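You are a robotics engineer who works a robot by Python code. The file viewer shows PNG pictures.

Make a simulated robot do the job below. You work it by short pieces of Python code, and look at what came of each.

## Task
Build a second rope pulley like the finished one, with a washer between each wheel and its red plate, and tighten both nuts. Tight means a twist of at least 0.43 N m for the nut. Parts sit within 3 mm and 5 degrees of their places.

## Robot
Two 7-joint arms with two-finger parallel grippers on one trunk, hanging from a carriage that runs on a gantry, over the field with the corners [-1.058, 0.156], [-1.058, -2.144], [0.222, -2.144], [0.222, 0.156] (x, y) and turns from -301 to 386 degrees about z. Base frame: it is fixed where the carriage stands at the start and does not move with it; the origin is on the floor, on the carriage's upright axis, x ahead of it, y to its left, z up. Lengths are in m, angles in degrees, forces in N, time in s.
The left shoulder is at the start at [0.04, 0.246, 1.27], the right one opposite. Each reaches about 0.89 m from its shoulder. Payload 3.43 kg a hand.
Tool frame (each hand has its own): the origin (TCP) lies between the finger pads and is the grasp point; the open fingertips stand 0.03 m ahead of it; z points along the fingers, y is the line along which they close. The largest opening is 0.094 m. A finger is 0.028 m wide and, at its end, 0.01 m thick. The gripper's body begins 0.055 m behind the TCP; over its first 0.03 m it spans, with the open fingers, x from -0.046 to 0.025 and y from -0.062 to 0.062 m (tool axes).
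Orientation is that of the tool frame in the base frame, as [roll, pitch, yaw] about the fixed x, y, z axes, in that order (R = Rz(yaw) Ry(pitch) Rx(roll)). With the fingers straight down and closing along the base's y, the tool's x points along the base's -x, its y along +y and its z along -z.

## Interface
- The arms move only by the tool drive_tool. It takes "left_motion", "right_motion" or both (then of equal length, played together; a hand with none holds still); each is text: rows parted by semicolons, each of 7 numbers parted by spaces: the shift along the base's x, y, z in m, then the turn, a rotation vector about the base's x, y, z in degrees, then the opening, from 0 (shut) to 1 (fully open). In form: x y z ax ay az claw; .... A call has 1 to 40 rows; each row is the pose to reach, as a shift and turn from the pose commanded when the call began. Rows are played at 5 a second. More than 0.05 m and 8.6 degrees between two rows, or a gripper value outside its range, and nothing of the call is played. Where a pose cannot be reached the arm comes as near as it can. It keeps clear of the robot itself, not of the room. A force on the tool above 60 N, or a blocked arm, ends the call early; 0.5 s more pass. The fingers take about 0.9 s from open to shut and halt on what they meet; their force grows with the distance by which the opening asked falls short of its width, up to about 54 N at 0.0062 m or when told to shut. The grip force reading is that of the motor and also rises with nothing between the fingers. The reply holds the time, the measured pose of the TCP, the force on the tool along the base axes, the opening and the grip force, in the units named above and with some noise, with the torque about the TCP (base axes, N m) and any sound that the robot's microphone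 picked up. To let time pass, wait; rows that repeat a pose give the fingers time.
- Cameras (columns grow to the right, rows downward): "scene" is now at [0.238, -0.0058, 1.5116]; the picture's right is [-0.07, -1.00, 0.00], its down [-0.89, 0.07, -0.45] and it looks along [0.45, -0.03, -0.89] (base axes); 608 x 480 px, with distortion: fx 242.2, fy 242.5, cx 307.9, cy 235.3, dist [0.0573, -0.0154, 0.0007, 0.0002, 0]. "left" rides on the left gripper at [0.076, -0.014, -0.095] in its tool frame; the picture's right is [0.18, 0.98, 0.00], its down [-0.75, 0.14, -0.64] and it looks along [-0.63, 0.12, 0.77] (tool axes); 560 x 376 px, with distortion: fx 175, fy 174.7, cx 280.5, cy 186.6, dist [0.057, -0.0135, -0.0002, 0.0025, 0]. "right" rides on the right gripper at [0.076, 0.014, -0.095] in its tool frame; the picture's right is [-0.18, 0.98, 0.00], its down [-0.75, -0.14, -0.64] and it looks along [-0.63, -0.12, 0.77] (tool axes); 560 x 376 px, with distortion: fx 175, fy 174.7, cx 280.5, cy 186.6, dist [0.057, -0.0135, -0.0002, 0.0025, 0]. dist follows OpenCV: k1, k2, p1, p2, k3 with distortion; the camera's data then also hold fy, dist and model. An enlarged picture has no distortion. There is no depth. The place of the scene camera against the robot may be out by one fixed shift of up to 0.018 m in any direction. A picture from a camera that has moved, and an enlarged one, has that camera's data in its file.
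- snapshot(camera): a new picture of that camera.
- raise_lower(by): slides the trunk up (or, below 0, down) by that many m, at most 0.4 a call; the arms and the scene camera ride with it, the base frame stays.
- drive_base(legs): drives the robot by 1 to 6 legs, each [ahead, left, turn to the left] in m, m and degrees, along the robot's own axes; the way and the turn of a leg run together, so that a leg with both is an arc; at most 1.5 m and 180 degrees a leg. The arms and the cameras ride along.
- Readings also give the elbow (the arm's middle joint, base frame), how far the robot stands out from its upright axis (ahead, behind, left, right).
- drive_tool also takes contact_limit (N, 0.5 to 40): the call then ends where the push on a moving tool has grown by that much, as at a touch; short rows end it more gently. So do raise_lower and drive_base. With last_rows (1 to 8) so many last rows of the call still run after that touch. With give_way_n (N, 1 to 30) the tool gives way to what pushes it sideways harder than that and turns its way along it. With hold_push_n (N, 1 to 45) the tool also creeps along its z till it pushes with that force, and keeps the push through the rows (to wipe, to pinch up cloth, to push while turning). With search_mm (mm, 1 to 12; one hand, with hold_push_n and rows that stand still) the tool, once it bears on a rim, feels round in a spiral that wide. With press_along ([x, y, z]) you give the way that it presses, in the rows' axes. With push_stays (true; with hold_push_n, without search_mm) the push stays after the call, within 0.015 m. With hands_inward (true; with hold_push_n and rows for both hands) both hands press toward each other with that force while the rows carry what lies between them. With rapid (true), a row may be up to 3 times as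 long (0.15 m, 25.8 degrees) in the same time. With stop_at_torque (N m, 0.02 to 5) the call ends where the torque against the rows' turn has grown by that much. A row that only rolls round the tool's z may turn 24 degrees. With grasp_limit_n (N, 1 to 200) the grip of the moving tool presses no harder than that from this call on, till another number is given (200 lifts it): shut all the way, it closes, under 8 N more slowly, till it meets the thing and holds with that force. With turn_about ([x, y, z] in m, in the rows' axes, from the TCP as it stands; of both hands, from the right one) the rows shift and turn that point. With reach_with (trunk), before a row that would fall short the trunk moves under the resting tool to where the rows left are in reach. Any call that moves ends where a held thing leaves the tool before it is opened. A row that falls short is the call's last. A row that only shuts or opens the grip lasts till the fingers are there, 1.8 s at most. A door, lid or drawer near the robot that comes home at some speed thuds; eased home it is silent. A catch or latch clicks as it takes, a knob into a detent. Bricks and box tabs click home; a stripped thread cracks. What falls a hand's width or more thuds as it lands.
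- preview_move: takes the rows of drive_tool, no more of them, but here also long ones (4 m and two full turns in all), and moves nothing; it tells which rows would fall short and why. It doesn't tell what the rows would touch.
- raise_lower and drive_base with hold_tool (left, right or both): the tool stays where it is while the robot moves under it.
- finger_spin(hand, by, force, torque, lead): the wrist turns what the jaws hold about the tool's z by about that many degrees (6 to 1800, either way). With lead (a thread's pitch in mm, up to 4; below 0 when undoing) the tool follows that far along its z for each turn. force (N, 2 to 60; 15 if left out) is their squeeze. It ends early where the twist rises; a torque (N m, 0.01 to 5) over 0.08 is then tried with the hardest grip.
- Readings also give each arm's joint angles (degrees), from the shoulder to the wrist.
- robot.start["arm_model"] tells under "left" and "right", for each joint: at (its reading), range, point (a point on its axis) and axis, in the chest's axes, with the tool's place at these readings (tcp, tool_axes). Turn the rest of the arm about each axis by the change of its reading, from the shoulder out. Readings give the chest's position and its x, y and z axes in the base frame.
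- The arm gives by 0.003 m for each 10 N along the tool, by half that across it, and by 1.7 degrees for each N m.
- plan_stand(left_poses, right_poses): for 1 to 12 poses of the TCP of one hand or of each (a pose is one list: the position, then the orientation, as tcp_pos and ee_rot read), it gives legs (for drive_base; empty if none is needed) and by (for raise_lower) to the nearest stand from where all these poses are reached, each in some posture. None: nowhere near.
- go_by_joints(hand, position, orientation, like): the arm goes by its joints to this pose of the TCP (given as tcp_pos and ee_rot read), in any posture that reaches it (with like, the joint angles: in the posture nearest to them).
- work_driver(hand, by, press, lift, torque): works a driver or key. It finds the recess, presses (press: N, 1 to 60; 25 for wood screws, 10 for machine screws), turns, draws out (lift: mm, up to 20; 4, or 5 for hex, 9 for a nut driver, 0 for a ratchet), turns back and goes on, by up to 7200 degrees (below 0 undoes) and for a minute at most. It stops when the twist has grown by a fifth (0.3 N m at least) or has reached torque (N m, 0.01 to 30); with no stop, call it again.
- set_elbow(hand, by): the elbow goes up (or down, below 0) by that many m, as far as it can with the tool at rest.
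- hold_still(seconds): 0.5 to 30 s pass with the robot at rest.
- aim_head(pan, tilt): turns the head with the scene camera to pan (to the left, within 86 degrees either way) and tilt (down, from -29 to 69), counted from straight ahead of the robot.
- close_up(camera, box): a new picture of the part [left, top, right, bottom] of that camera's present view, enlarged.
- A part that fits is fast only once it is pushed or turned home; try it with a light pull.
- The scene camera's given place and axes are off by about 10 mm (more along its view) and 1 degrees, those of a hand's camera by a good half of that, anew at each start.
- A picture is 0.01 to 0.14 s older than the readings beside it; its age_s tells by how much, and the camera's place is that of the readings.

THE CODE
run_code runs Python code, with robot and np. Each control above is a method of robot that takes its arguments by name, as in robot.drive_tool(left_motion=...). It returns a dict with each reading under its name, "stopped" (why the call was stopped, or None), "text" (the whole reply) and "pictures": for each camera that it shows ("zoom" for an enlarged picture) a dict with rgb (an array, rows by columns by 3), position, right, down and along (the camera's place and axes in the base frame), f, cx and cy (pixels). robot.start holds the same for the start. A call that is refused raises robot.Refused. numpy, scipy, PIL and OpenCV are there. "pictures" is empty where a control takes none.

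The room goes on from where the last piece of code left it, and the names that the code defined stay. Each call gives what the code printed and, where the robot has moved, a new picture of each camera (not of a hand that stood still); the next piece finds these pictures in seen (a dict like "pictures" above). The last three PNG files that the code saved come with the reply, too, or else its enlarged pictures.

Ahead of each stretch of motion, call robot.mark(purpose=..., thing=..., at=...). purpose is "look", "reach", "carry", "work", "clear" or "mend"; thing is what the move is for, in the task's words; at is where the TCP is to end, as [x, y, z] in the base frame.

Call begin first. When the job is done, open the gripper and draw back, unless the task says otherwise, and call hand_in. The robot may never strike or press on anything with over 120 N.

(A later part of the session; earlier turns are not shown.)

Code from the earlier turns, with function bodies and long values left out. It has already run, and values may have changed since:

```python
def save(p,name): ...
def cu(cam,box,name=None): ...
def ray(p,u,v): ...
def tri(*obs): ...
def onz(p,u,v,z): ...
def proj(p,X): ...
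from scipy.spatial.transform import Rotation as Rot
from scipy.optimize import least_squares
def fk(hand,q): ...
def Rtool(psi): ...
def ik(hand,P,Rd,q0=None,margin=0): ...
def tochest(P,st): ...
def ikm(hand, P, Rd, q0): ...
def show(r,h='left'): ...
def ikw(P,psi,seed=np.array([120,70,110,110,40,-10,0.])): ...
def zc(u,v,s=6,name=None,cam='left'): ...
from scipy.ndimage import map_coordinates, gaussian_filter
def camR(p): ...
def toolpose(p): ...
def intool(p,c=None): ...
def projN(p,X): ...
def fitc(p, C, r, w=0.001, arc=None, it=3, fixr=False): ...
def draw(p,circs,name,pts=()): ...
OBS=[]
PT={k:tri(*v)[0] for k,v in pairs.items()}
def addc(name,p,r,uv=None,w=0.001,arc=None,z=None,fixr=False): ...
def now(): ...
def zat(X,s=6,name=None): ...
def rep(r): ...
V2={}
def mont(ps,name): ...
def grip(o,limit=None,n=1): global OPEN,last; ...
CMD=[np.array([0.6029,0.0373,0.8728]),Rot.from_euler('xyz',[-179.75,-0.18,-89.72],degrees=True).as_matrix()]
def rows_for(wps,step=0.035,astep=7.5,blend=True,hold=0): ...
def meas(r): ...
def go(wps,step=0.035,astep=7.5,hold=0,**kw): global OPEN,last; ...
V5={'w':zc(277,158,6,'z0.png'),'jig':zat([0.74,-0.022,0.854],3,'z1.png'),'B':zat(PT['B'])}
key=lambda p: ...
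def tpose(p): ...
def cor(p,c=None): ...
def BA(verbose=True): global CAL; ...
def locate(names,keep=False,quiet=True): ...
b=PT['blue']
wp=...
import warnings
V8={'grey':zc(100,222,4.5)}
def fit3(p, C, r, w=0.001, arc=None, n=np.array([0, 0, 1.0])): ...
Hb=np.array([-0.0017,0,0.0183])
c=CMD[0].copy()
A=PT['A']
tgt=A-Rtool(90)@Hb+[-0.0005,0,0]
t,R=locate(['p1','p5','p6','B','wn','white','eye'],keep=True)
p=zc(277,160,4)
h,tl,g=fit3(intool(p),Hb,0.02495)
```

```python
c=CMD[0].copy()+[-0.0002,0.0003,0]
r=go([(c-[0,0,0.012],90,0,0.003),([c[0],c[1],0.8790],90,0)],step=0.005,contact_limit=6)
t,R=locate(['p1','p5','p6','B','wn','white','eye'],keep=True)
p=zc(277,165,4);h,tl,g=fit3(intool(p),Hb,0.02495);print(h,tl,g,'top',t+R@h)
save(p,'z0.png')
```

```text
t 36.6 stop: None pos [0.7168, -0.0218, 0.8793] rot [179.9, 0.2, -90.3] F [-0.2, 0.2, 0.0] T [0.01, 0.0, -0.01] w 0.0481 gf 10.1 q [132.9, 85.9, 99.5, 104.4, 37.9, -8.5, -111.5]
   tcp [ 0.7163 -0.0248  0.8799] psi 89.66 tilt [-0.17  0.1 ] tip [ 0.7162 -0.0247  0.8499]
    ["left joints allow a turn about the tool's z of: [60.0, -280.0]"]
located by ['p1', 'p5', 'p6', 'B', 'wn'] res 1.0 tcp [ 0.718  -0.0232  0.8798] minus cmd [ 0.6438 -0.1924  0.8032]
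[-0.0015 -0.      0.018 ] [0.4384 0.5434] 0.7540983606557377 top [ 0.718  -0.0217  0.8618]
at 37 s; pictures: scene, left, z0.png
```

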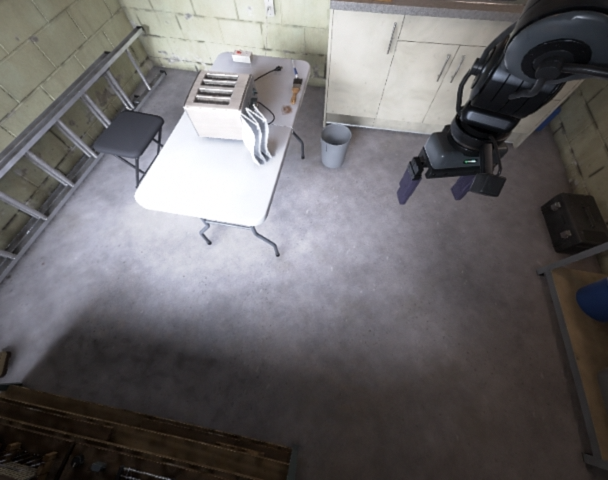

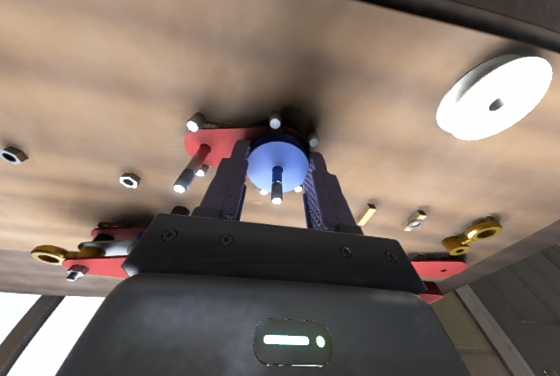

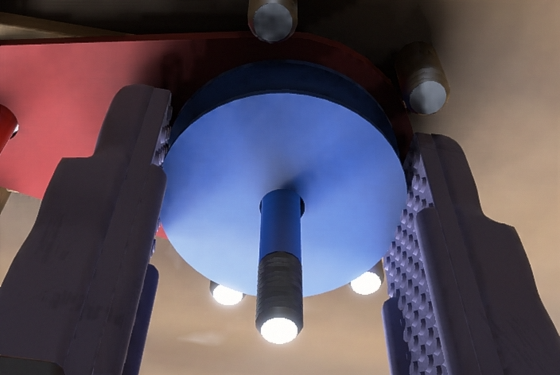

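```python
PT['sp']=tri((cor(V5['jig']),81,357),(cor(V2['fin']),125,31))[0];print(PT['sp'])
addc('sp',V2['sp'],.00445,w=0.001);addc('sp',V5['jig'],.00445,w=0.001)
print(fitc(cor(V2['sp']),PT['sp'],.009,.0015))
OBS[:]=[o for o in OBS if o[0] not in ('Ab','Bb')]
src=BA
BA(['A','B','sp','eye','white','blue','wn','redA','redB'])
c=CMD[0].copy();s_=PT['sp']
robot.mark(purpose='clear',thing='blue wheel',at=[c[0],c[1],0.95])
r=grip(0.62)
p=zc(277,165,4);print(fit3(intool(p),Hb,0.02495))
robot.mark(purpose='reach',thing='spacer',at=[s_[0],s_[1],0.872])
r=go([([c[0],c[1],0.95],90,0.62,0.018),([0.80,0.05,0.95],90,0.4),([s_[0],s_[1],0.935],90,0.36),([s_[0],s_[1],0.895],90,0.34,0.015)])
t,R=locate(['p1','p2','p3','p4','p5','p6','B','sp','wn','white'],keep=True)
p=zat(PT['sp'],6);print(fitc(cor(p),PT['sp'],.009,.001));draw(cor(p),[(PT['sp'],.009),(PT['sp']-[0,0,.0156],.009)],'z0.png')
```

```text
[0.816  0.0734 0.8528]
sp uv 180.0 207.6 [0.8161 0.0737 0.8528] r 4.51 good 0.99
sp uv 80.8 357.0 [0.8161 0.0734 0.8528] r 4.33 good 0.67
(array([0.8161, 0.0737, 0.8528]), np.float64(0.009047365010481407), 0.9777777777777777)
CAL mm [ 2.9161  0.521  -2.5813] deg [-0.4736 -0.6085 -0.0765] sd [0.7301 0.2904 0.8639] fw [0.0134 0.0007] rms 0.33 bad []
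last view corr [ 1.4676  1.3622 -0.2664] [ 0.0179 -0.0027 -0.0021]
  A [ 0.7178 -0.0216  0.8955]
  B [ 0.7779 -0.0215  0.8955]
  sp [0.8162 0.0736 0.852 ]
  eye [0.4617 0.0713 0.8521]
  white [ 0.5328 -0.0517  0.8509]
  blue [ 0.4428 -0.0517  0.8509]
  wn [0.5429 0.0382 0.8463]
  redA [0.4273 0.1339 0.847 ]
  redB [0.4874 0.1338 0.847 ]
t 37.3 stop: None pos [0.7169, -0.0219, 0.8793] rot [179.9, 0.2, -90.3] F [-0.2, 0.5, -1.1] T [-0.01, 0.0, -0.03] w 0.0582 gf 0.2 q [132.9, 85.9, 99.5, 104.4, 37.9, -8.5, -111.5]
   tcp [ 0.7164 -0.0247  0.8799] psi 89.66 tilt [-0.17  0.11] tip [ 0.7163 -0.0247  0.8499]
    ["left joints allow a turn about the tool's z of: [60.0, -280.0]"]
(array([-0.0017, -0.    ,  0.0182]), array([0.2412, 0.2794]), 0.9262295081967213)
t 40.3 stop: None pos [0.8143, 0.0748, 0.8958] rot [179.6, 0.2, -90.4] F [-0.2, 0.3, 0.8] T [0.04, -0.02, 0.01] w 0.0342 gf 0.0 q [130.1, 93.7, 91.9, 75.7, 48.3, 7.5, -97.8]
   tcp [0.8151 0.0726 0.8949] psi 89.63 tilt [-0.38  0.14] tip [0.8149 0.0727 0.8649]
    ["left joints allow a turn about the tool's z of: [70.0, -270.0]"]
located by ['p2', 'p3', 'sp'] res 0.7 tcp [0.8158 0.0737 0.8954] minus cmd [-0.4212  0.1132  0.4404]
(array([0.8162, 0.0736, 0.852 ]), np.float64(0.009053042742632482), 0.9444444444444444)
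at 40 s; pictures: scene, left, z0.png
```

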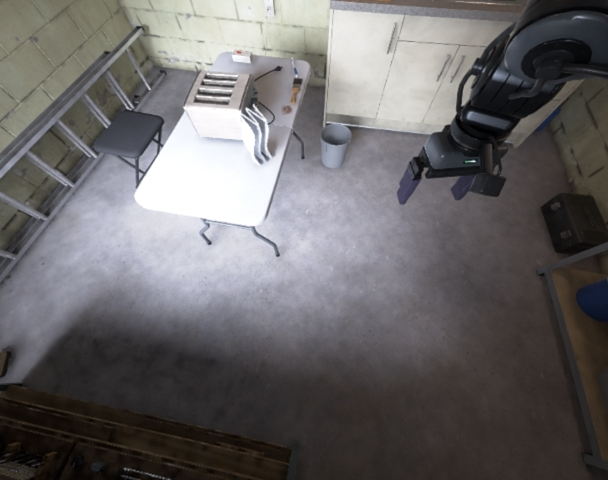

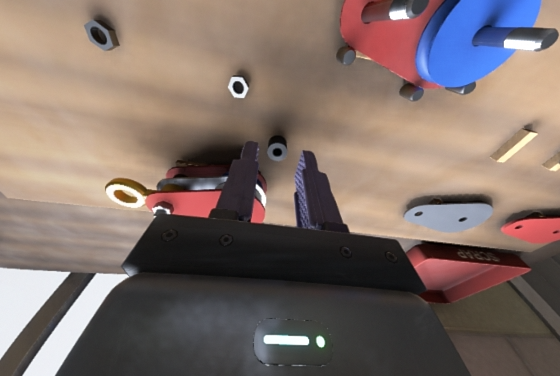

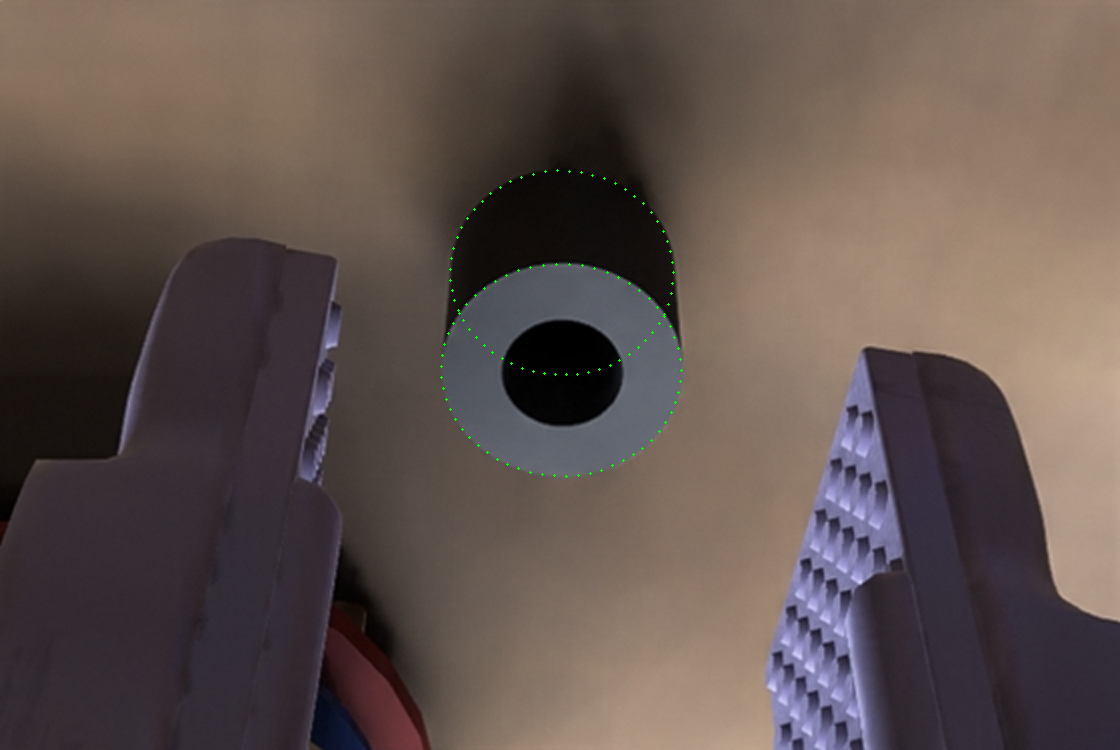

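```python
V10={'n1':zc(238,87),'n2':zc(101,35),'fin':zc(150,190,4.5),'grey':zc(448,213,5.5)}
r=go([([s_[0]+0.0003,s_[1]+0.0003,0.8725],90,0.3)],step=0.008)
r=grip(0,15)
t,R=locate(['p2','p3','p4','sp'])
Hs=R.T@(PT['sp']-t);p=zc(277,162,6);print(Hs,fitc(intool(p),Hs,.0045),fit3(intool(p),Hs,.009))
c=CMD[0].copy();B=PT['B'];tgt=B-Rtool(90)@Hs+[-0.0005,0,0]
if 0.015<r['left_gripper_width']<0.019:
    robot.mark(purpose='carry',thing='spacer',at=[tgt[0],tgt[1],0.882])
    r=go([([c[0],c[1],0.935],90,0,0.02),([0.80,0.035,0.953],90,0),([tgt[0],tgt[1],0.953],90,0),([tgt[0],tgt[1],0.938],90,0,0.01)])
    t,R=locate(['p1','p2','p3','p5','p6','A','wn','white','eye'])
    p=zc(277,155,6);h,rr,g=fitc(intool(p),Hs,.0045);print(h,rr,g)
    print('hole bottom - B',(t+R@(h+[0,0,.0156])-PT['B'])*1000)
    draw(cor(p),[(t+R@h,.009),(PT['B'],.003),(PT['B']-[0,0,0.02],.004),(PT['B']-[0,0,0.05],.0045)],'z0.png')
```

```text
t 41.7 stop: None pos [0.8175, 0.0745, 0.8734] rot [179.6, 0.2, -90.4] F [-0.3, -0.7, 0.3] T [-0.03, 0.01, -0.01] w 0.0281 gf 0.0 q [131.9, 96.5, 93.1, 72.1, 45.3, 8.7, -97.9]
   tcp [0.8178 0.0728 0.8736] psi 89.62 tilt [-0.43  0.24] tip [0.8176 0.0729 0.8436]
    ["left joints allow a turn about the tool's z of: [70.0, -270.0]"]
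t 43.1 stop: None pos [0.8175, 0.0745, 0.8734] rot [179.6, 0.2, -90.4] F [1.1, 0.0, -0.3] T [0.0, -0.04, 0.02] w 0.017 gf 14.7 q [131.9, 96.5, 93.1, 72.1, 45.3, 8.6, -97.9]
   tcp [0.8178 0.0728 0.8736] psi 89.61 tilt [-0.42  0.25] tip [0.8176 0.0729 0.8436]
    ["left joints allow a turn about the tool's z of: [70.0, -270.0]"]
located by ['p2', 'p3', 'p4', 'sp'] res 6.8 tcp [0.8172 0.074  0.8729] minus cmd [0.6827 0.0956 0.3542]
[0.0005 0.0008 0.0209] (array([0.0006, 0.0001, 0.0209]), np.float64(0.004508688100610356), 1.0) (array([0.0009, 0.    , 0.0204]), array([0.1157, 0.392 ]), 0.7704918032786885)
t 45.6 stop: None pos [0.7783, -0.0225, 0.9397] rot [179.6, 0.2, -90.4] F [-0.6, 0.6, 1.1] T [0.03, 0.03, -0.04] w 0.017 gf 14.3 q [129.7, 76.5, 95.7, 103.1, 44.4, -0.4, -104.6]
   tcp [ 0.7784 -0.0228  0.9388] psi 89.62 tilt [-0.42  0.19] tip [ 0.7782 -0.0227  0.9088]
    ["left joints allow a turn about the tool's z of: [70.0, -280.0]"]
located by ['p3', 'p5', 'p6', 'A', 'wn', 'eye'] res 1.6 tcp [ 0.7787 -0.0215  0.9386] minus cmd [ 0.5086 -0.5003  0.6268]
[0.0006 0.0001 0.0209] 0.004513697433459629 1.0
hole bottom - B [ 0.4768 -0.4268  6.582 ]
at 46 s; pictures: scene, left, z0.png
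```

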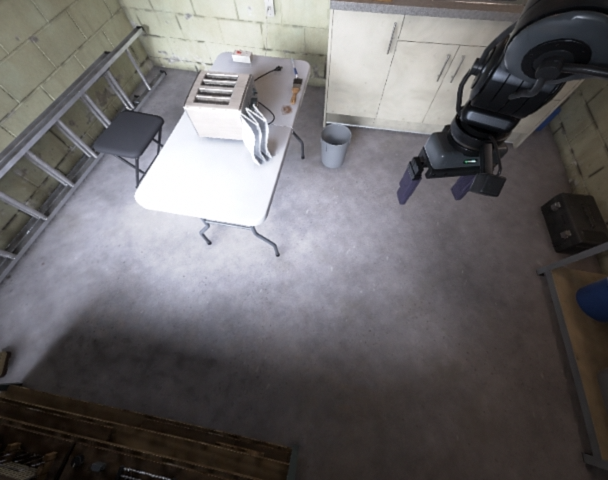

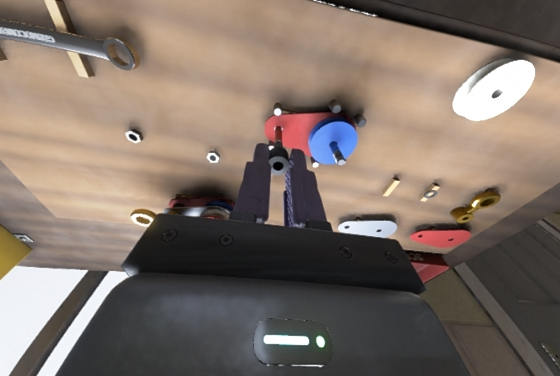

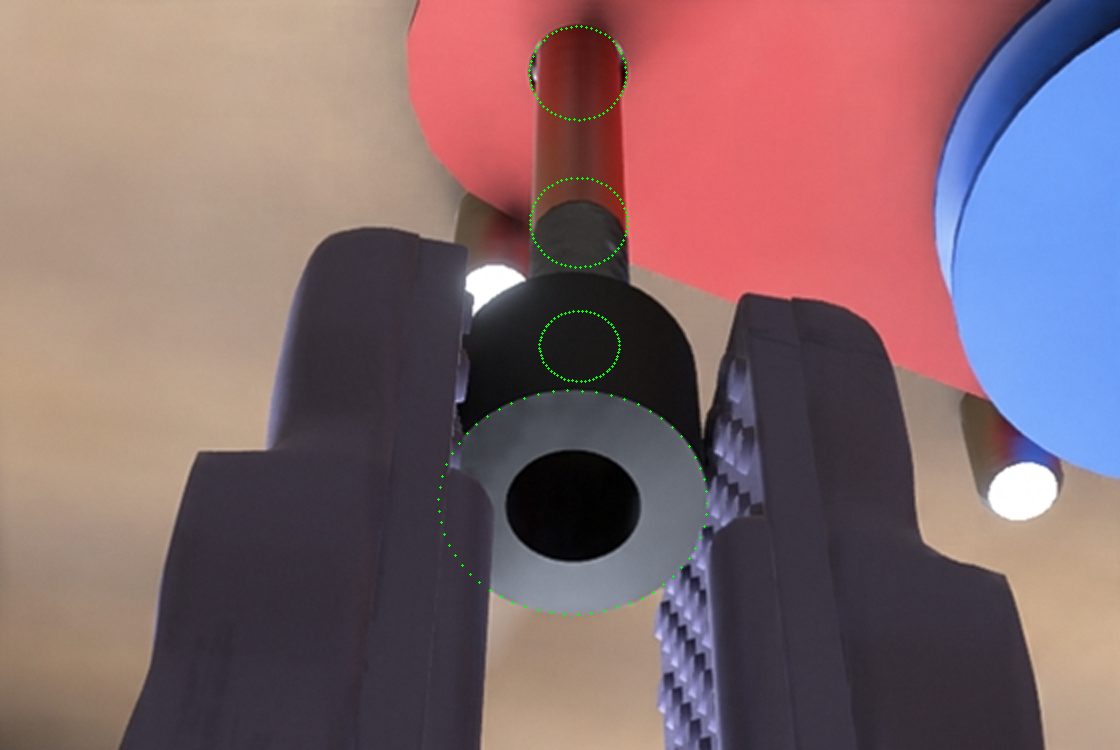

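```python
V11={'n1':zc(213,157),'n2':zc(134,136),'grey':zc(366,227,6),'span':zc(70,50,4)}
c=CMD[0].copy()+[-0.0006,0.0005,0]
r=go([(c-[0,0,0.004],90,0,0.004),(c-[0,0,0.012],90,0,0.003),([c[0],c[1],0.8815],90,0)],step=0.005,contact_limit=6)
t,R=locate(['p1','p5','p6','A','wn','white','eye'])
p=zc(285,165,4.5,'z0.png');print(t+R@fitc(intool(p),Hs,.009)[0])
mont([V10['grey'],V8['grey'],V11['grey'],V10['fin']],'z1.png')
```

```text
t 48.9 stop: None pos [0.7788, -0.0203, 0.8826] rot [179.6, 0.2, -90.4] F [-0.8, 0.0, 0.5] T [0.0, -0.01, -0.01] w 0.017 gf 14.6 q [132.3, 84.0, 101.3, 96.3, 36.1, -0.7, -105.0]
   tcp [ 0.7779 -0.0204  0.8814] psi 89.67 tilt [-0.41  0.24] tip [ 0.7777 -0.0203  0.8514]
    ["left joints allow a turn about the tool's z of: [70.0, -280.0]"]
located by ['p1', 'p5', 'p6', 'A', 'wn'] res 1.8 tcp [ 0.778  -0.0206  0.8819] minus cmd [ 0.436  -0.1111  0.3969]
[ 0.7775 -0.0205  0.861 ]
at 49 s; pictures: scene, left, z0.png, z1.png
```

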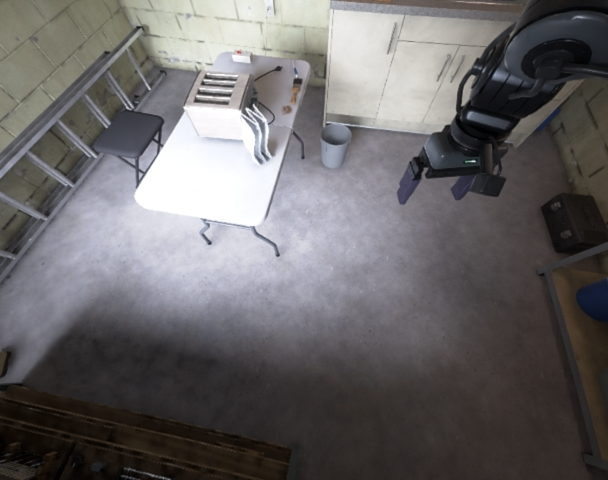

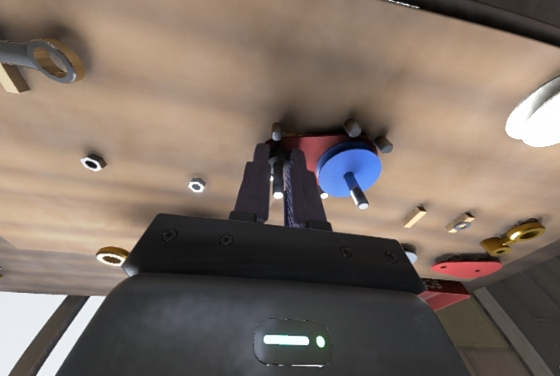

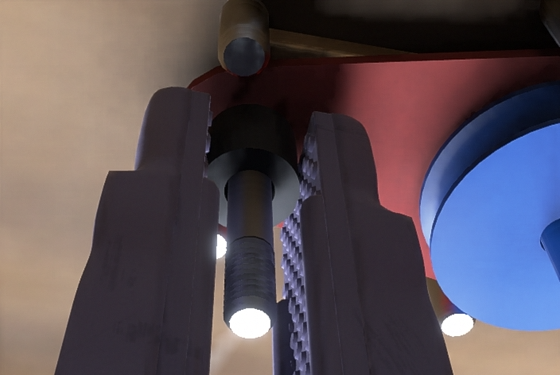

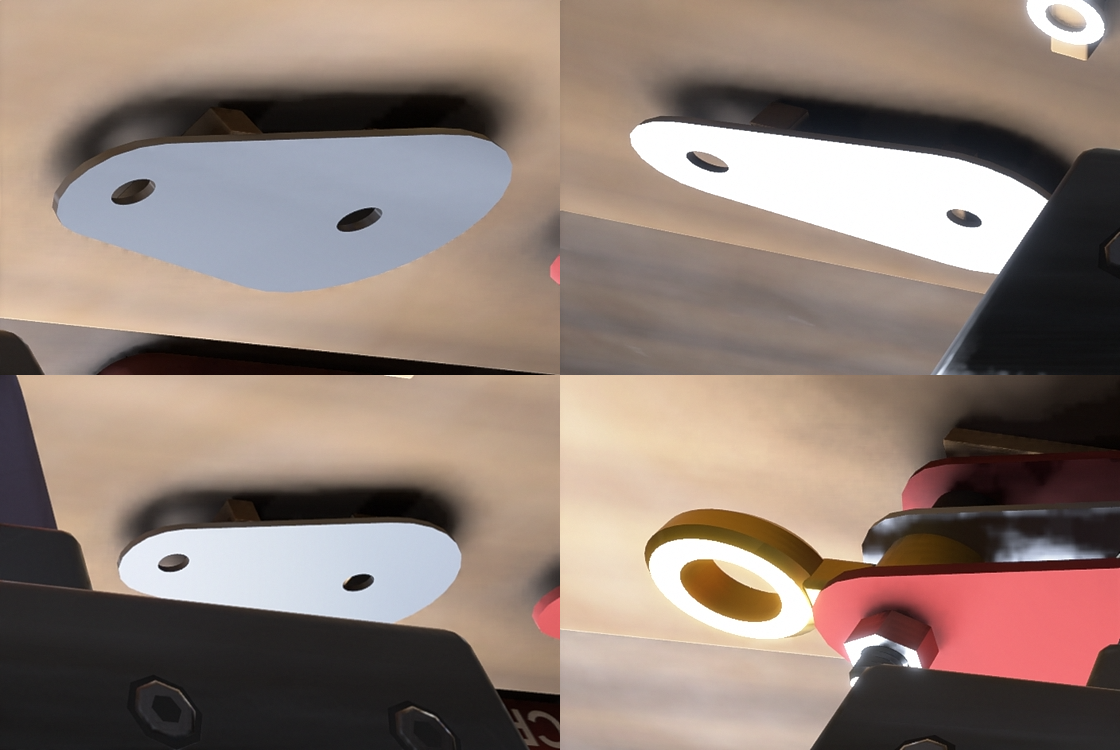

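```python
new=dict(greyB=((V10['grey'],133,191),(V8['grey'],147,161)),greyA=((V10['grey'],359,220),(V8['grey'],404,218)))
for k,v in new.items():
    PT[k]=tri(*[(cor(p),u,vv) for p,u,vv in v])[0]
    for p,u,vv in v: addc(k,p,0.0045,(u,vv),w=0.0007)
c=CMD[0].copy();g_=PT['greyA']
robot.mark(purpose='clear',thing='spacer',at=[c[0],c[1],0.95])
r=grip(0.28)
robot.mark(purpose='reach',thing='grey plate',at=[g_[0],g_[1],0.871])
wp=[([c[0],c[1],0.952],90,0.28,0.018),([0.74,0.01,0.955],105,0.4),([g_[0],g_[1],0.925],172,0.8),([g_[0],g_[1],0.895],180,0.8,0.012)]
print(robot.preview_move(left_motion=rows_for(wp))['text'])
r=go(wp)
t,R=locate(['greyA','greyB','wn','white','eye','redA','redB','p1','p2','p3','A'],keep=True)
p=zat((PT['greyA']*0.65+PT['greyB']*0.35),3,'z0.png');V12={'g':p}
print(fitc(cor(p),PT['greyA'],.029,.002,arc=np.r_[85:275:4]),fitc(cor(p),PT['greyB'],.016,.002,arc=np.r_[-75:75:4]))
BA(['A','B','eye','white','wn','redA','redB','greyA','greyB'])
```

```text
greyB uv 132.7 191.7 [0.6279 0.1336 0.8462] r 4.49 good 0.84
greyB uv 147.2 161.6 [0.6281 0.1333 0.8462] r 4.40 good 0.70
greyA uv 358.9 219.5 [0.568  0.1336 0.8463] r 4.48 good 0.78
greyA uv 403.7 218.0 [0.5681 0.1332 0.8463] r 4.40 good 0.72
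t 49.7 stop: None pos [0.7788, -0.0203, 0.8826] rot [179.6, 0.2, -90.4] F [-0.4, -0.6, 0.5] T [-0.02, -0.01, -0.02] w 0.0261 gf 0.0 q [132.3, 84.0, 101.4, 96.3, 36.1, -0.7, -105.0]
   tcp [ 0.7779 -0.0204  0.8814] psi 89.66 tilt [-0.41  0.24] tip [ 0.7777 -0.0203  0.8514]
    ["left joints allow a turn about the tool's z of: [70.0, -280.0]"]
every row is in reach
t 54.0 stop: None pos [0.5672, 0.1342, 0.8968] rot [179.6, 0.4, -0.1] F [-0.9, 0.1, 0.6] T [-0.01, 0.0, 0.01] w 0.0733 gf 0.1 q [122.4, 112.2, 87.3, 90.3, 62.5, -11.3, -34.8]
   tcp [0.568  0.1325 0.8956] psi 179.88 tilt [-0.31 -0.38] tip [0.5678 0.1323 0.8656]
    ["left joints allow a turn about the tool's z of: [140.0, -210.0]"]
located by ['greyA', 'greyB', 'redB'] res 2.2 tcp [0.5694 0.1336 0.8957] minus cmd [1.3455 0.0939 0.7471]
(array([0.5682, 0.1335, 0.8463]), np.float64(0.02902948151255554), 0.9375) (array([0.6233, 0.142 , 0.8462]), np.float64(0.02569064112439434), 1.0)
CAL mm [ 3.4939  0.4795 -3.2937] deg [-0.4632 -0.6437 -0.0834] sd [0.5608 0.2584 0.6424] fw [0.0135 0.0009] rms 0.34 bad []
last view corr [ 0.6056  0.192  -0.087 ] [ 0.0032  0.0039 -0.0135]
  A [ 0.7178 -0.0222  0.8963]
  B [ 0.7778 -0.0222  0.8963]
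  eye [0.4619 0.0706 0.853 ]
  white [ 0.5328 -0.0523  0.8516]
  wn [0.5428 0.0376 0.847 ]
  redA [0.4279 0.1328 0.8482]
  redB [0.4879 0.1327 0.8482]
  greyA [0.5678 0.1327 0.8471]
  greyB [0.6279 0.1326 0.8471]
at 54 s; pictures: scene, left, z0.png
```

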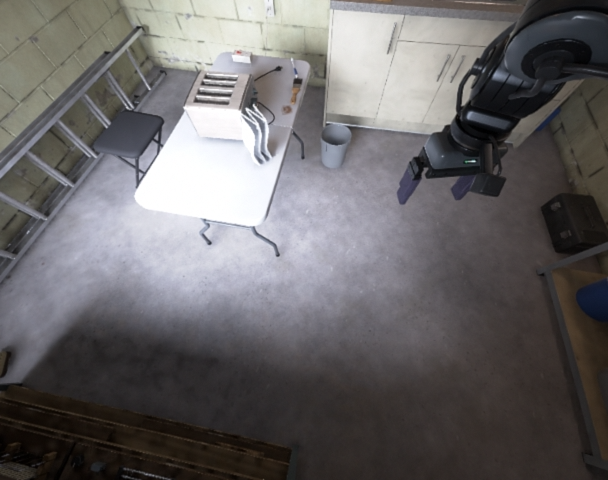

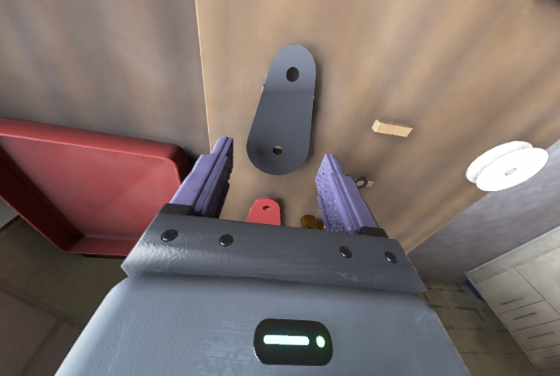

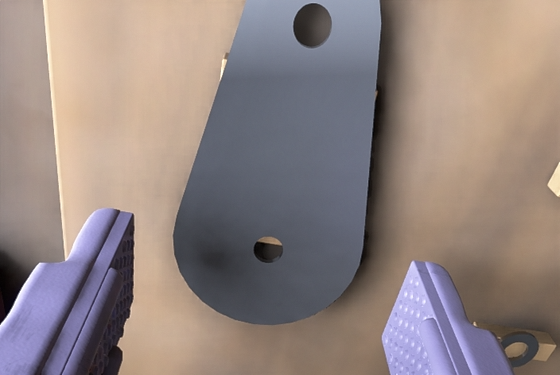

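```python
g_=PT['greyA'];t,R=tpose(V12['g']);off=t-CMD[0];print(off)
r=go([([g_[0]-off[0]+0.0005,g_[1]-off[1],0.8705],180,0.74)],step=0.008)
t,R=locate(['greyA','greyB','white'],keep=True)
r=grip(0,25)
t,R=locate(['greyA','greyB','white'])
HA=R.T@(PT['greyA']-t);HB=R.T@(PT['greyB']-t);print(HA,HB)
def holes(HA,HB,name='z0.png'):
    p0=robot.snapshot(camera='left')['pictures']['left']; out=[];ps=[]
    for h in (HA,HB):
        p=zc(*proj(intool(p0),h),6); a,rr,g=fitc(intool(p),h,.0045,.0015); print('  hole',a,round(rr*1000,2),g); out.append(a);ps.append(p)
    p=zc(*proj(intool(p0),HA),3.8); print('  rim',fit3(intool(p),out[0],.029,.001,arc=np.r_[85:276:2]),'dist',np.linalg.norm(out[0]-out[1]))
    p=zc(*proj(intool(p0),(HA+HB)/2),2,name)
    return out
HA,HB=holes(HA,HB)
```

```text
[ 0.0005 -0.0008  0.0005]
t 55.6 stop: None pos [0.5676, 0.1325, 0.8714] rot [179.7, 0.5, -0.2] F [0.4, 0.4, 0.6] T [-0.02, -0.02, 0.01] w 0.0703 gf 0.0 q [124.3, 114.3, 88.3, 87.0, 59.3, -11.4, -33.3]
   tcp [0.5685 0.1325 0.872 ] psi 179.82 tilt [-0.42 -0.43] tip [0.5682 0.1323 0.842 ]
    ["left joints allow a turn about the tool's z of: [140.0, -210.0]"]
located by ['greyA', 'greyB'] res 0.5 tcp [0.5685 0.1328 0.8712] minus cmd [ 0.6616 -0.5857  0.6782]
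t 57.1 stop: None pos [0.5678, 0.1324, 0.8712] rot [179.7, 0.5, -0.2] F [0.1, -1.0, 0.1] T [0.02, -0.01, -0.02] w 0.057 gf 21.1 q [124.4, 114.3, 88.3, 87.0, 59.3, -11.4, -33.3]
   tcp [0.5687 0.1323 0.8717] psi 179.82 tilt [-0.39 -0.43] tip [0.5685 0.1321 0.8417]
    ["left joints allow a turn about the tool's z of: [140.0, -210.0]"]
located by ['greyA', 'greyB'] res 0.6 tcp [0.5686 0.1328 0.8709] minus cmd [ 0.7936 -0.6474  0.4072]
[-0.0006 -0.      0.0238] [ 0.0594 -0.0002  0.0234]
  hole [-0.0007 -0.      0.0238] 4.54 0.9777777777777777
  hole [ 0.0594 -0.0002  0.0234] 4.55 0.8555555555555555
  rim (array([-0.0011,  0.0001,  0.0241]), array([0.5415, 1.0557]), 0.8367346938775511) dist 0.060101618386414445
at 57 s; pictures: scene, left, z0.png
```

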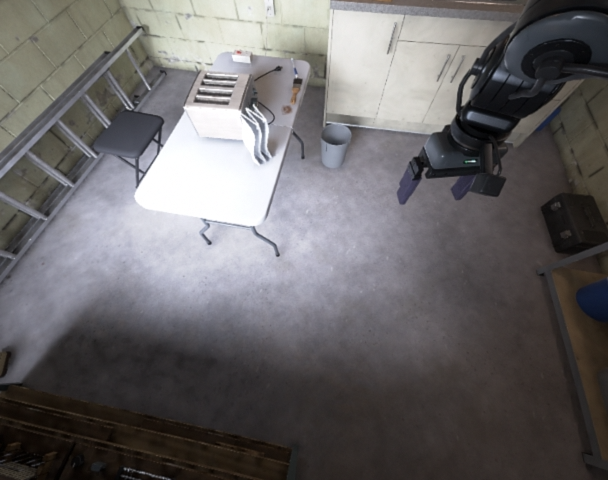

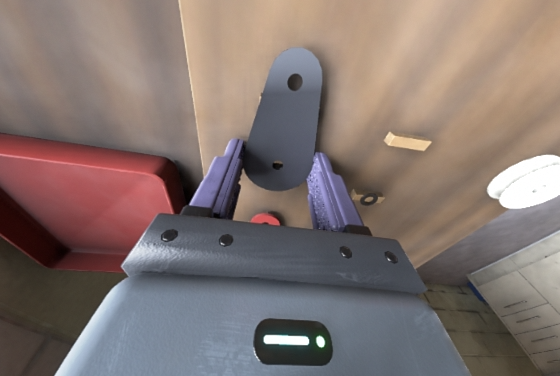

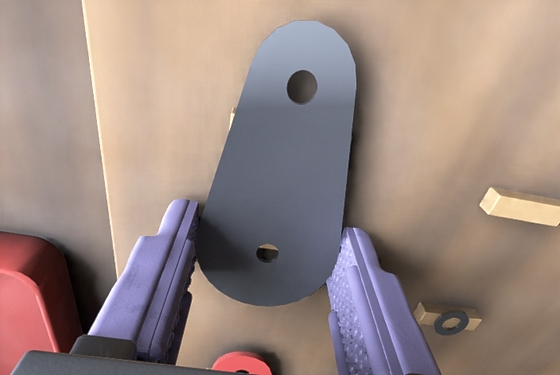

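```python
c=CMD[0].copy();A=PT['A'];tgt=A-Rtool(180)@HA+[-0.0005,0.0005,0]
robot.mark(purpose='carry',thing='grey plate',at=[tgt[0],tgt[1],0.888])
r=go([([c[0],c[1],0.905],180,0,0.015),([0.62,0.08,0.945],180,0)])
a,b_=holes(HA,HB)
if np.linalg.norm(b_-HB)<0.0015:
    r=go([([tgt[0],tgt[1],0.945],180.3,0),([tgt[0],tgt[1],0.929],180.3,0,0.008)])
    t,R=locate(['p1','p2','p3','p4','p5','p6','wn','white'])
    a,b_=holes(HA,HB)
    print((t+R@a-PT['A'])*1000,(t+R@b_-PT['B'])*1000)
```

```text
t 59.0 stop: None pos [0.619, 0.0799, 0.946] rot [179.6, 0.4, -0.2] F [-1.0, -0.1, -0.6] T [0.0, 0.03, -0.01] w 0.057 gf 20.9 q [122.1, 97.2, 86.2, 104.6, 63.6, -10.0, -34.8]
   tcp [0.6192 0.0801 0.9467] psi 179.86 tilt [-0.4 -0.4] tip [0.619  0.0799 0.9167]
    ["left joints allow a turn about the tool's z of: [130.0, -200.0]"]
  hole [ 0.     -0.0001  0.0238] 3.95 0.5666666666666667
  hole [ 0.0596 -0.0004  0.0234] 4.38 0.9555555555555556
  rim (array([-0.0008, -0.    ,  0.0239]), array([0.151, 0.797]), 0.7653061224489796) dist 0.05960687344678449
t 61.1 stop: None pos [0.7191, -0.0221, 0.929] rot [179.6, 0.4, -0.2] F [-1.4, -0.9, 0.3] T [0.01, 0.02, -0.01] w 0.057 gf 21.4 q [129.6, 79.8, 95.2, 110.0, 46.0, -7.1, -21.9]
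   tcp [ 0.719  -0.0224  0.9298] psi 179.83 tilt [-0.35 -0.49] tip [ 0.7188 -0.0226  0.8998]
    ["left joints allow a turn about the tool's z of: [150.0, -190.0]"]
located by ['p3', 'p4'] res 0.8 tcp [ 0.7193 -0.0227  0.929 ] minus cmd [ 1.366  -0.9788  0.0438]
  hole [ 0.     -0.0001  0.0238] 3.94 0.5444444444444444
  hole [ 0.0594 -0.0003  0.0234] 4.52 0.8
  rim (array([-0.0009,  0.    ,  0.024 ]), array([0.3123, 0.7153]), 0.8163265306122449) dist 0.05939002454663365
[ 1.4357 -0.6309  8.9491] [ 0.8112 -0.6403  8.9681]
at 61 s; pictures: scene, left, z0.png
```

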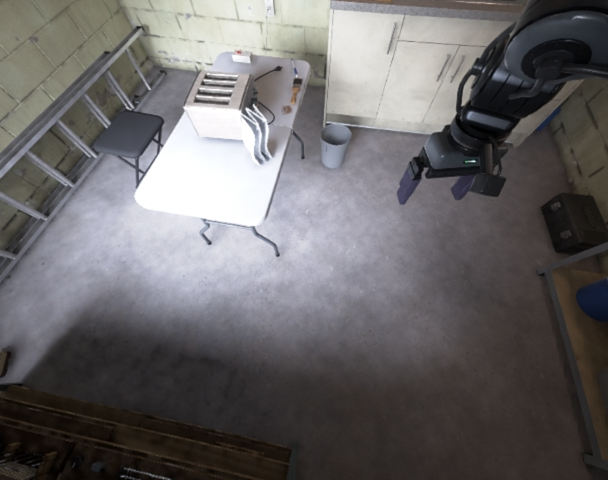

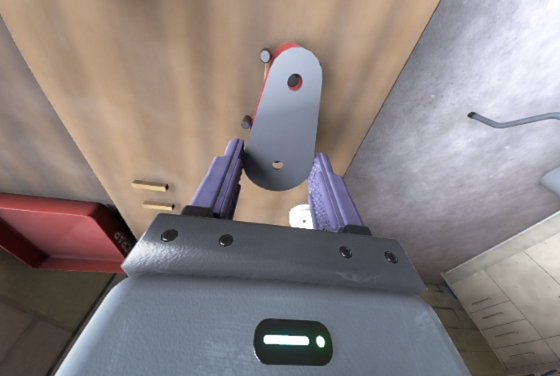

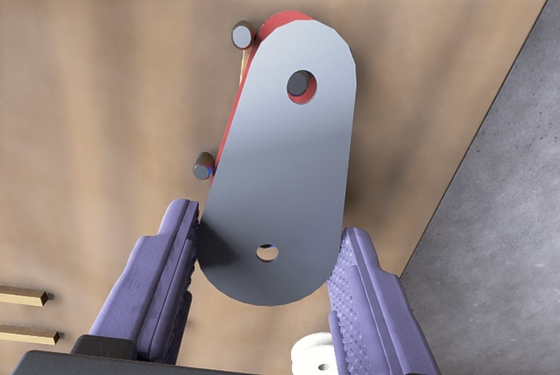

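```python
p=zat(PT['B'],6);cB=fitc(cor(p),PT['B'],.003,.0008);print(cB,PT['B'])
p2_=zat(PT['A'],6)
draw(cor(p),[(PT['B'],.003),(t+R@HB,.0045)],'z0.png');draw(cor(p2_),[(PT['A'],.003),(t+R@HA,.0045)],'z1.png')
```

```text
(array([ 0.7774, -0.0222,  0.8963]), np.float64(0.0032924490384847777), 0.6444444444444445) [ 0.7778 -0.0222  0.8963]
at 61 s; pictures: z0.png, z1.png
```

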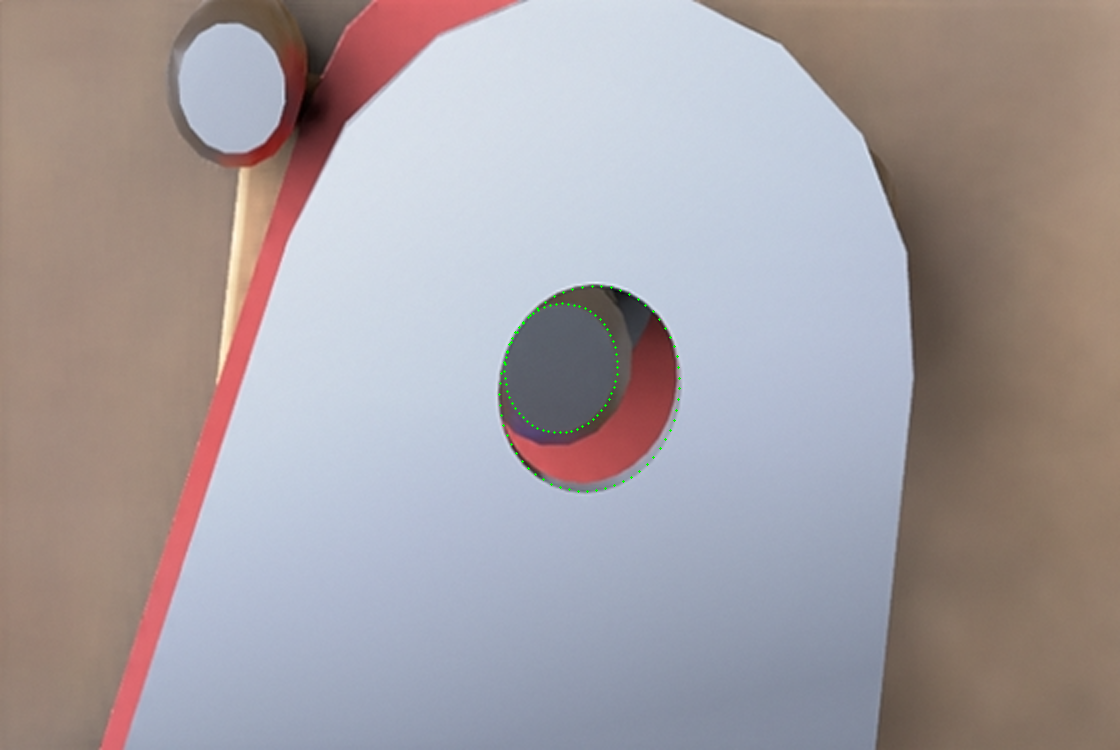

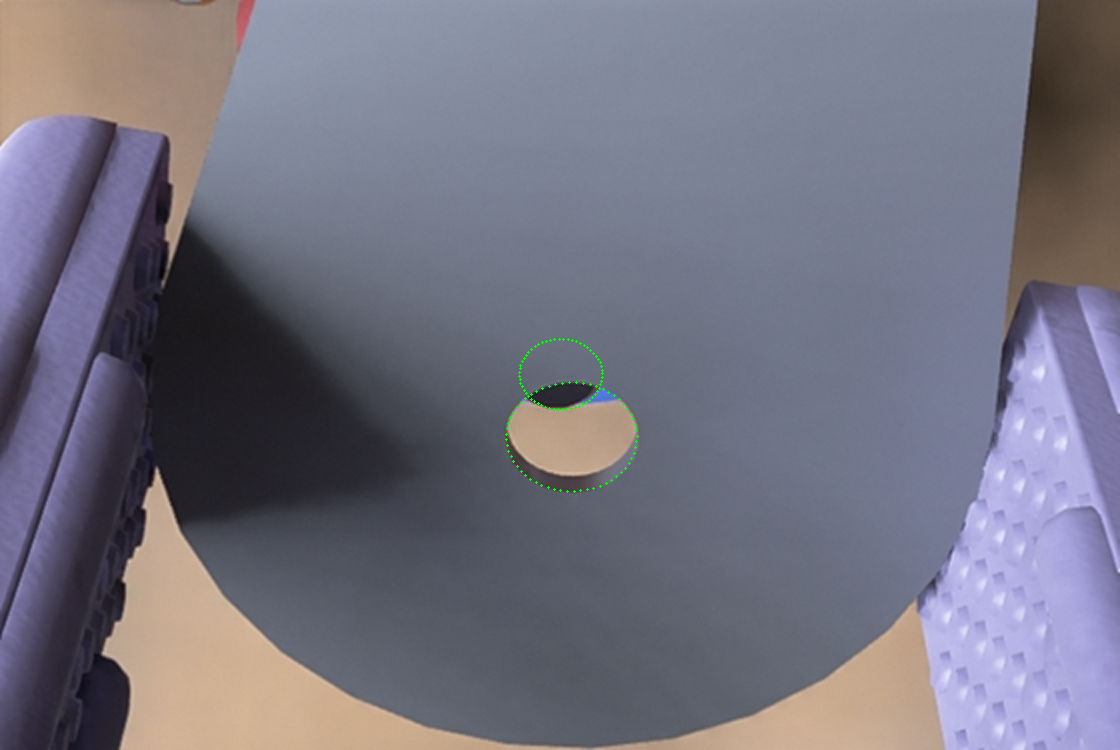

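```python
c=CMD[0].copy()+[-0.0007,0.0006,0]
r=go([(c-[0,0,0.004],180.3,0,0.004),(c-[0,0,0.013],180.3,0,0.003)],contact_limit=5)
t,R=locate(['p3','p4','p5','p6','white'])
a,b_=holes(HA,HB);print((t+R@HA-PT['A'])*1000,(t+R@b_-PT['B'])*1000)
if not r['stopped'] and np.linalg.norm(b_-HB)<0.0005:
    e=((t+R@HA-PT['A'])+(t+R@b_-PT['B']))/2
    c=CMD[0].copy()-np.r_[e[:2]*0.6,0]
    r=go([(c-[0,0,0.004],180.3,0),([c[0],c[1],0.8878],180.3,0)],step=0.004,contact_limit=5)
    t,R=locate(['p3','p4','p5','p6','white'])
    a,b_=holes(HA,HB,'z1.png');print(t+R@HA,t+R@b_)
```

```text
t 62.7 stop: None pos [0.7173, -0.0202, 0.9165] rot [179.6, 0.4, -0.2] F [-0.5, -0.1, 0.3] T [0.01, 0.01, -0.02] w 0.057 gf 21.0 q [130.2, 81.5, 96.2, 108.5, 44.4, -7.4, -21.9]
   tcp [ 0.718  -0.0204  0.9167] psi 179.77 tilt [-0.39 -0.5 ] tip [ 0.7178 -0.0207  0.8867]
    ["left joints allow a turn about the tool's z of: [150.0, -190.0]"]
located by ['p3', 'p4'] res 0.1 tcp [ 0.7178 -0.0211  0.9168] minus cmd [0.5475 0.0136 0.7542]
  hole [-0.0007  0.0001  0.0238] 4.54 0.6111111111111112
  hole [ 0.0594 -0.0003  0.0234] 4.55 0.6444444444444445
  rim (array([-0.0006, -0.    ,  0.0238]), array([0.2296, 0.4702]), 0.8061224489795918) dist 0.060115977581816304
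[-0.8161  0.9077 -3.335 ] [-0.7246  0.8518 -3.3668]
   !! short of aim by [-0.0003  0.0009  0.0186]
t 64.4 stop: stopped in row 6 (left hand): the force on the tool changed by as much as was asked; the commanded pose now lies on the row's line, as far along as the tool got pos [0.7179, -0.0209, 0.9067] rot [179.6, 0.4, -0.2] F [-0.1, -0.2, 0.4] T [0.0, -0.01, 0.0] w 0.057 gf 21.4 q [130.9, 82.8, 97.3, 107.2, 42.5, -7.6, -21.7]
   tcp [ 0.7169 -0.0207  0.906 ] psi 179.77 tilt [-0.31 -0.41] tip [ 0.7168 -0.0209  0.876 ]
    ["left joints allow a turn about the tool's z of: [150.0, -190.0]", "stopped in row 6 (left hand): the force on the tool changed by as much as was asked; the commanded pose now lies on the row's line, as far along as the tool got"]
located by ['p3', 'p4', 'p6'] res 0.9 tcp [ 0.7175 -0.022   0.9049] minus cmd [-0.1886 -0.3813 -1.4138]
  hole [-0.0008  0.      0.0238] 4.56 0.5666666666666667
  hole [0.0587 0.0005 0.0234] 5.06 0.36666666666666664
  rim (array([-0.0009,  0.    ,  0.024 ]), array([0.302 , 1.4279]), 0.826530612244898) dist 0.059436555775857575
[ 0.7167 -0.0222  0.8812] [ 0.776  -0.0229  0.8813]
at 64 s; pictures: scene, left, z0.png, z1.png
```

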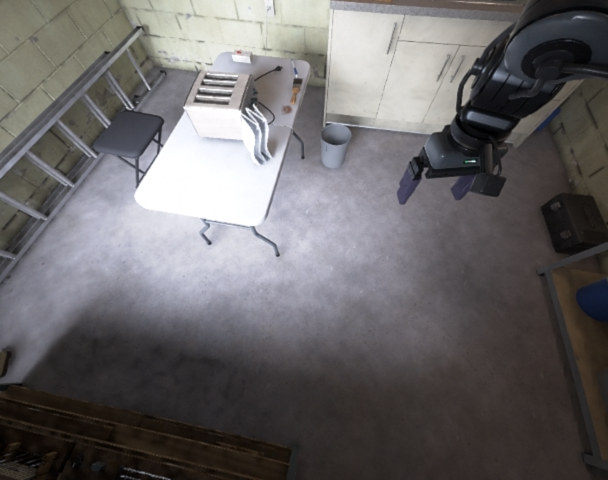

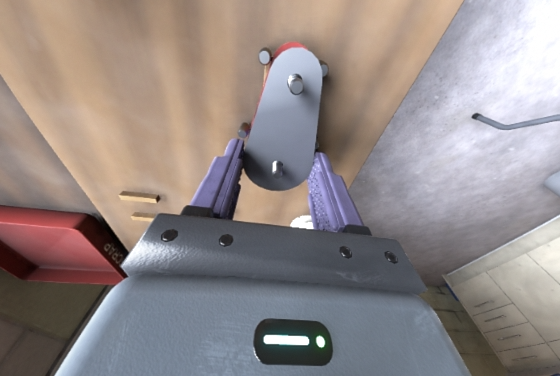

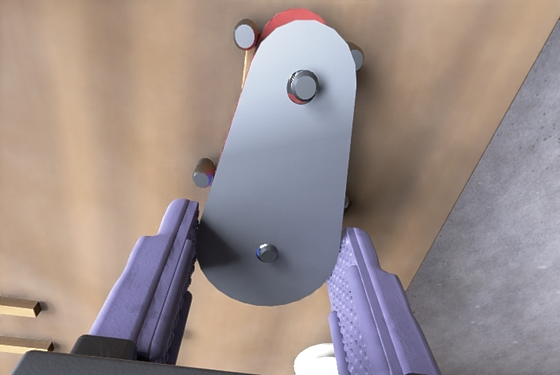

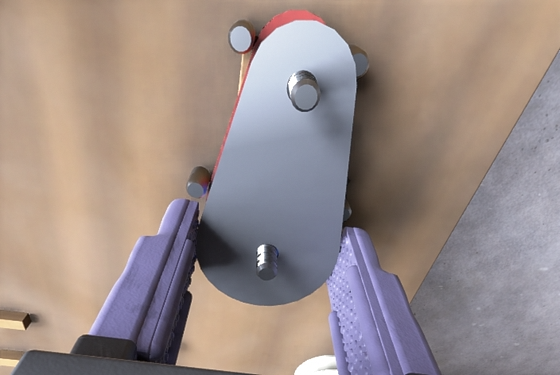

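```python
CMD[0][2]=0.9050
c=CMD[0].copy()+[0.0009,0.0001,0]
r=go([(c-[0,0,0.0005],180.4,0,0.001),([c[0],c[1],0.8878],180.4,0)],step=0.004,contact_limit=6)
t,R=locate(['p3','p4','p5','p6','white'])
a,b_=holes(HA,HB,'z1.png');print(t+R@HA,t+R@HB)
```

```text
t 66.3 stop: None pos [0.7184, -0.0215, 0.8886] rot [179.6, 0.3, 0.3] F [-0.1, -0.1, -0.1] T [-0.02, 0.02, 0.0] w 0.057 gf 21.4 q [131.9, 84.9, 98.7, 105.0, 40.1, -7.6, -20.8]
   tcp [ 0.7187 -0.0214  0.8896] psi 180.32 tilt [-0.39 -0.48] tip [ 0.7185 -0.0217  0.8596]
    ["left joints allow a turn about the tool's z of: [150.0, -190.0]"]
located by ['p4', 'p6'] res 0.8 tcp [ 0.7189 -0.0222  0.8888] minus cmd [ 0.3601 -0.622   0.9628]
  hole [-0.0008 -0.      0.0238] 4.57 0.6333333333333333
  hole [ 0.0593 -0.0002  0.0234] 4.57 0.6888888888888889
  rim (array([ 0.0005, -0.0004,  0.023 ]), array([-0.3665,  0.0359]), 0.6938775510204082) dist 0.06009341492899877
[ 0.7181 -0.0224  0.865 ] [ 0.7782 -0.0218  0.865 ]
at 66 s; pictures: scene, left, z1.png
```

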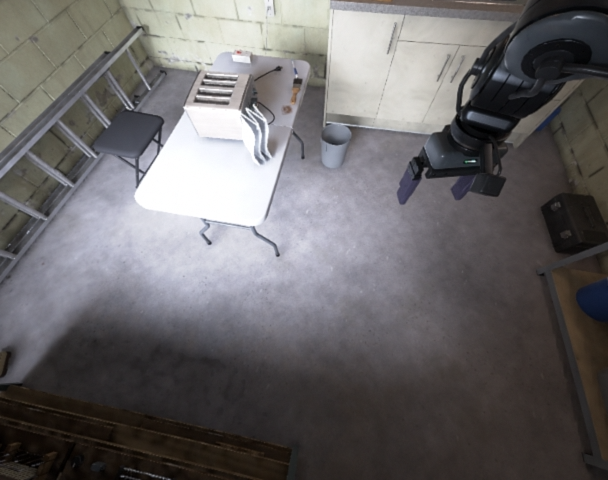

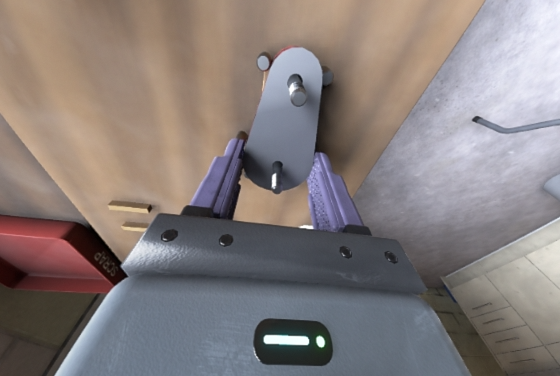

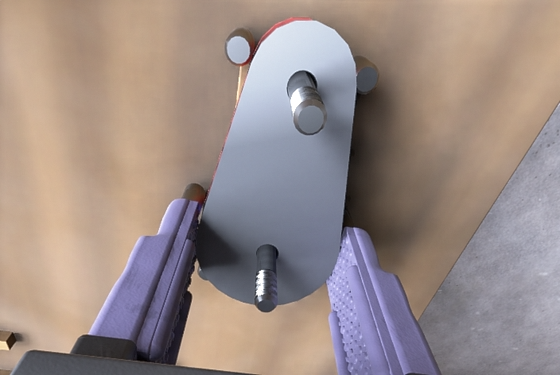

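```python
c=CMD[0].copy();w_=PT['white']
robot.mark(purpose='clear',thing='grey plate',at=[c[0],c[1],0.94])
r=grip(0.73)
t,R=locate(['p3','p4','p5','p6']);a,b_=holes(HA,HB,'z1.png')
robot.mark(purpose='reach',thing='white wheel',at=[w_[0],w_[1],0.870])
wp=[([c[0],c[1],0.935],180.4,0.73,0.018),([0.66,-0.03,0.935],180,0.72),([w_[0],w_[1],0.915],180,0.7),([w_[0],w_[1],0.892],180,0.7,0.012)]
print(robot.preview_move(left_motion=rows_for(wp))['text'])
r=go(wp)
t,R=locate(['white','wn','eye','p1','p2'],keep=True)
p=zat(PT['white'],4);print(fitc(cor(p),PT['white'],0.025,0.001));draw(cor(p),[(PT['white'],0.025),(PT['white'],.00445),(PT['white']-[0,0,.014],0.025)],'z0.png')
```

```text
t 67.1 stop: None pos [0.7185, -0.0215, 0.8886] rot [179.6, 0.3, 0.3] F [0.4, -0.2, -0.5] T [0.0, 0.03, -0.01] w 0.0688 gf 0.1 q [131.9, 84.9, 98.7, 105.0, 40.1, -7.7, -20.8]
   tcp [ 0.7188 -0.0214  0.8896] psi 180.33 tilt [-0.38 -0.49] tip [ 0.7186 -0.0217  0.8596]
    ["left joints allow a turn about the tool's z of: [150.0, -190.0]"]
located by ['p3', 'p4', 'p6'] res 0.9 tcp [ 0.719  -0.0222  0.8888] minus cmd [ 0.4144 -0.6146  1.0284]
  hole [ 0.0002 -0.0002  0.0238] 4.48 0.6555555555555556
  hole [ 0.0595 -0.0004  0.0234] 4.5 0.6777777777777778
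  rim (array([-0.0011,  0.    ,  0.0255]), array([0.4058, 1.4846]), 0.826530612244898) dist 0.05929108915415072
every row is in reach
t 69.8 stop: None pos [0.5327, -0.0518, 0.892] rot [179.8, 0.2, -0.2] F [-0.5, -0.1, -0.2] T [0.0, 0.0, 0.0] w 0.0658 gf 0.1 q [131.2, 99.9, 96.0, 123.7, 51.5, -29.3, -48.9]
   tcp [ 0.5324 -0.053   0.8925] psi 179.75 tilt [-0.29 -0.22] tip [ 0.5322 -0.0531  0.8625]
    ["left joints allow a turn about the tool's z of: [120.0, -220.0]"]
located by ['wn', 'eye'] res 0.2 tcp [ 0.5331 -0.0528  0.8923] minus cmd [ 0.3062 -0.4913  0.2572]
(array([ 0.5329, -0.0525,  0.8516]), np.float64(0.025075982036871627), 0.4)
at 70 s; pictures: scene, left, z1.png, z0.png
```

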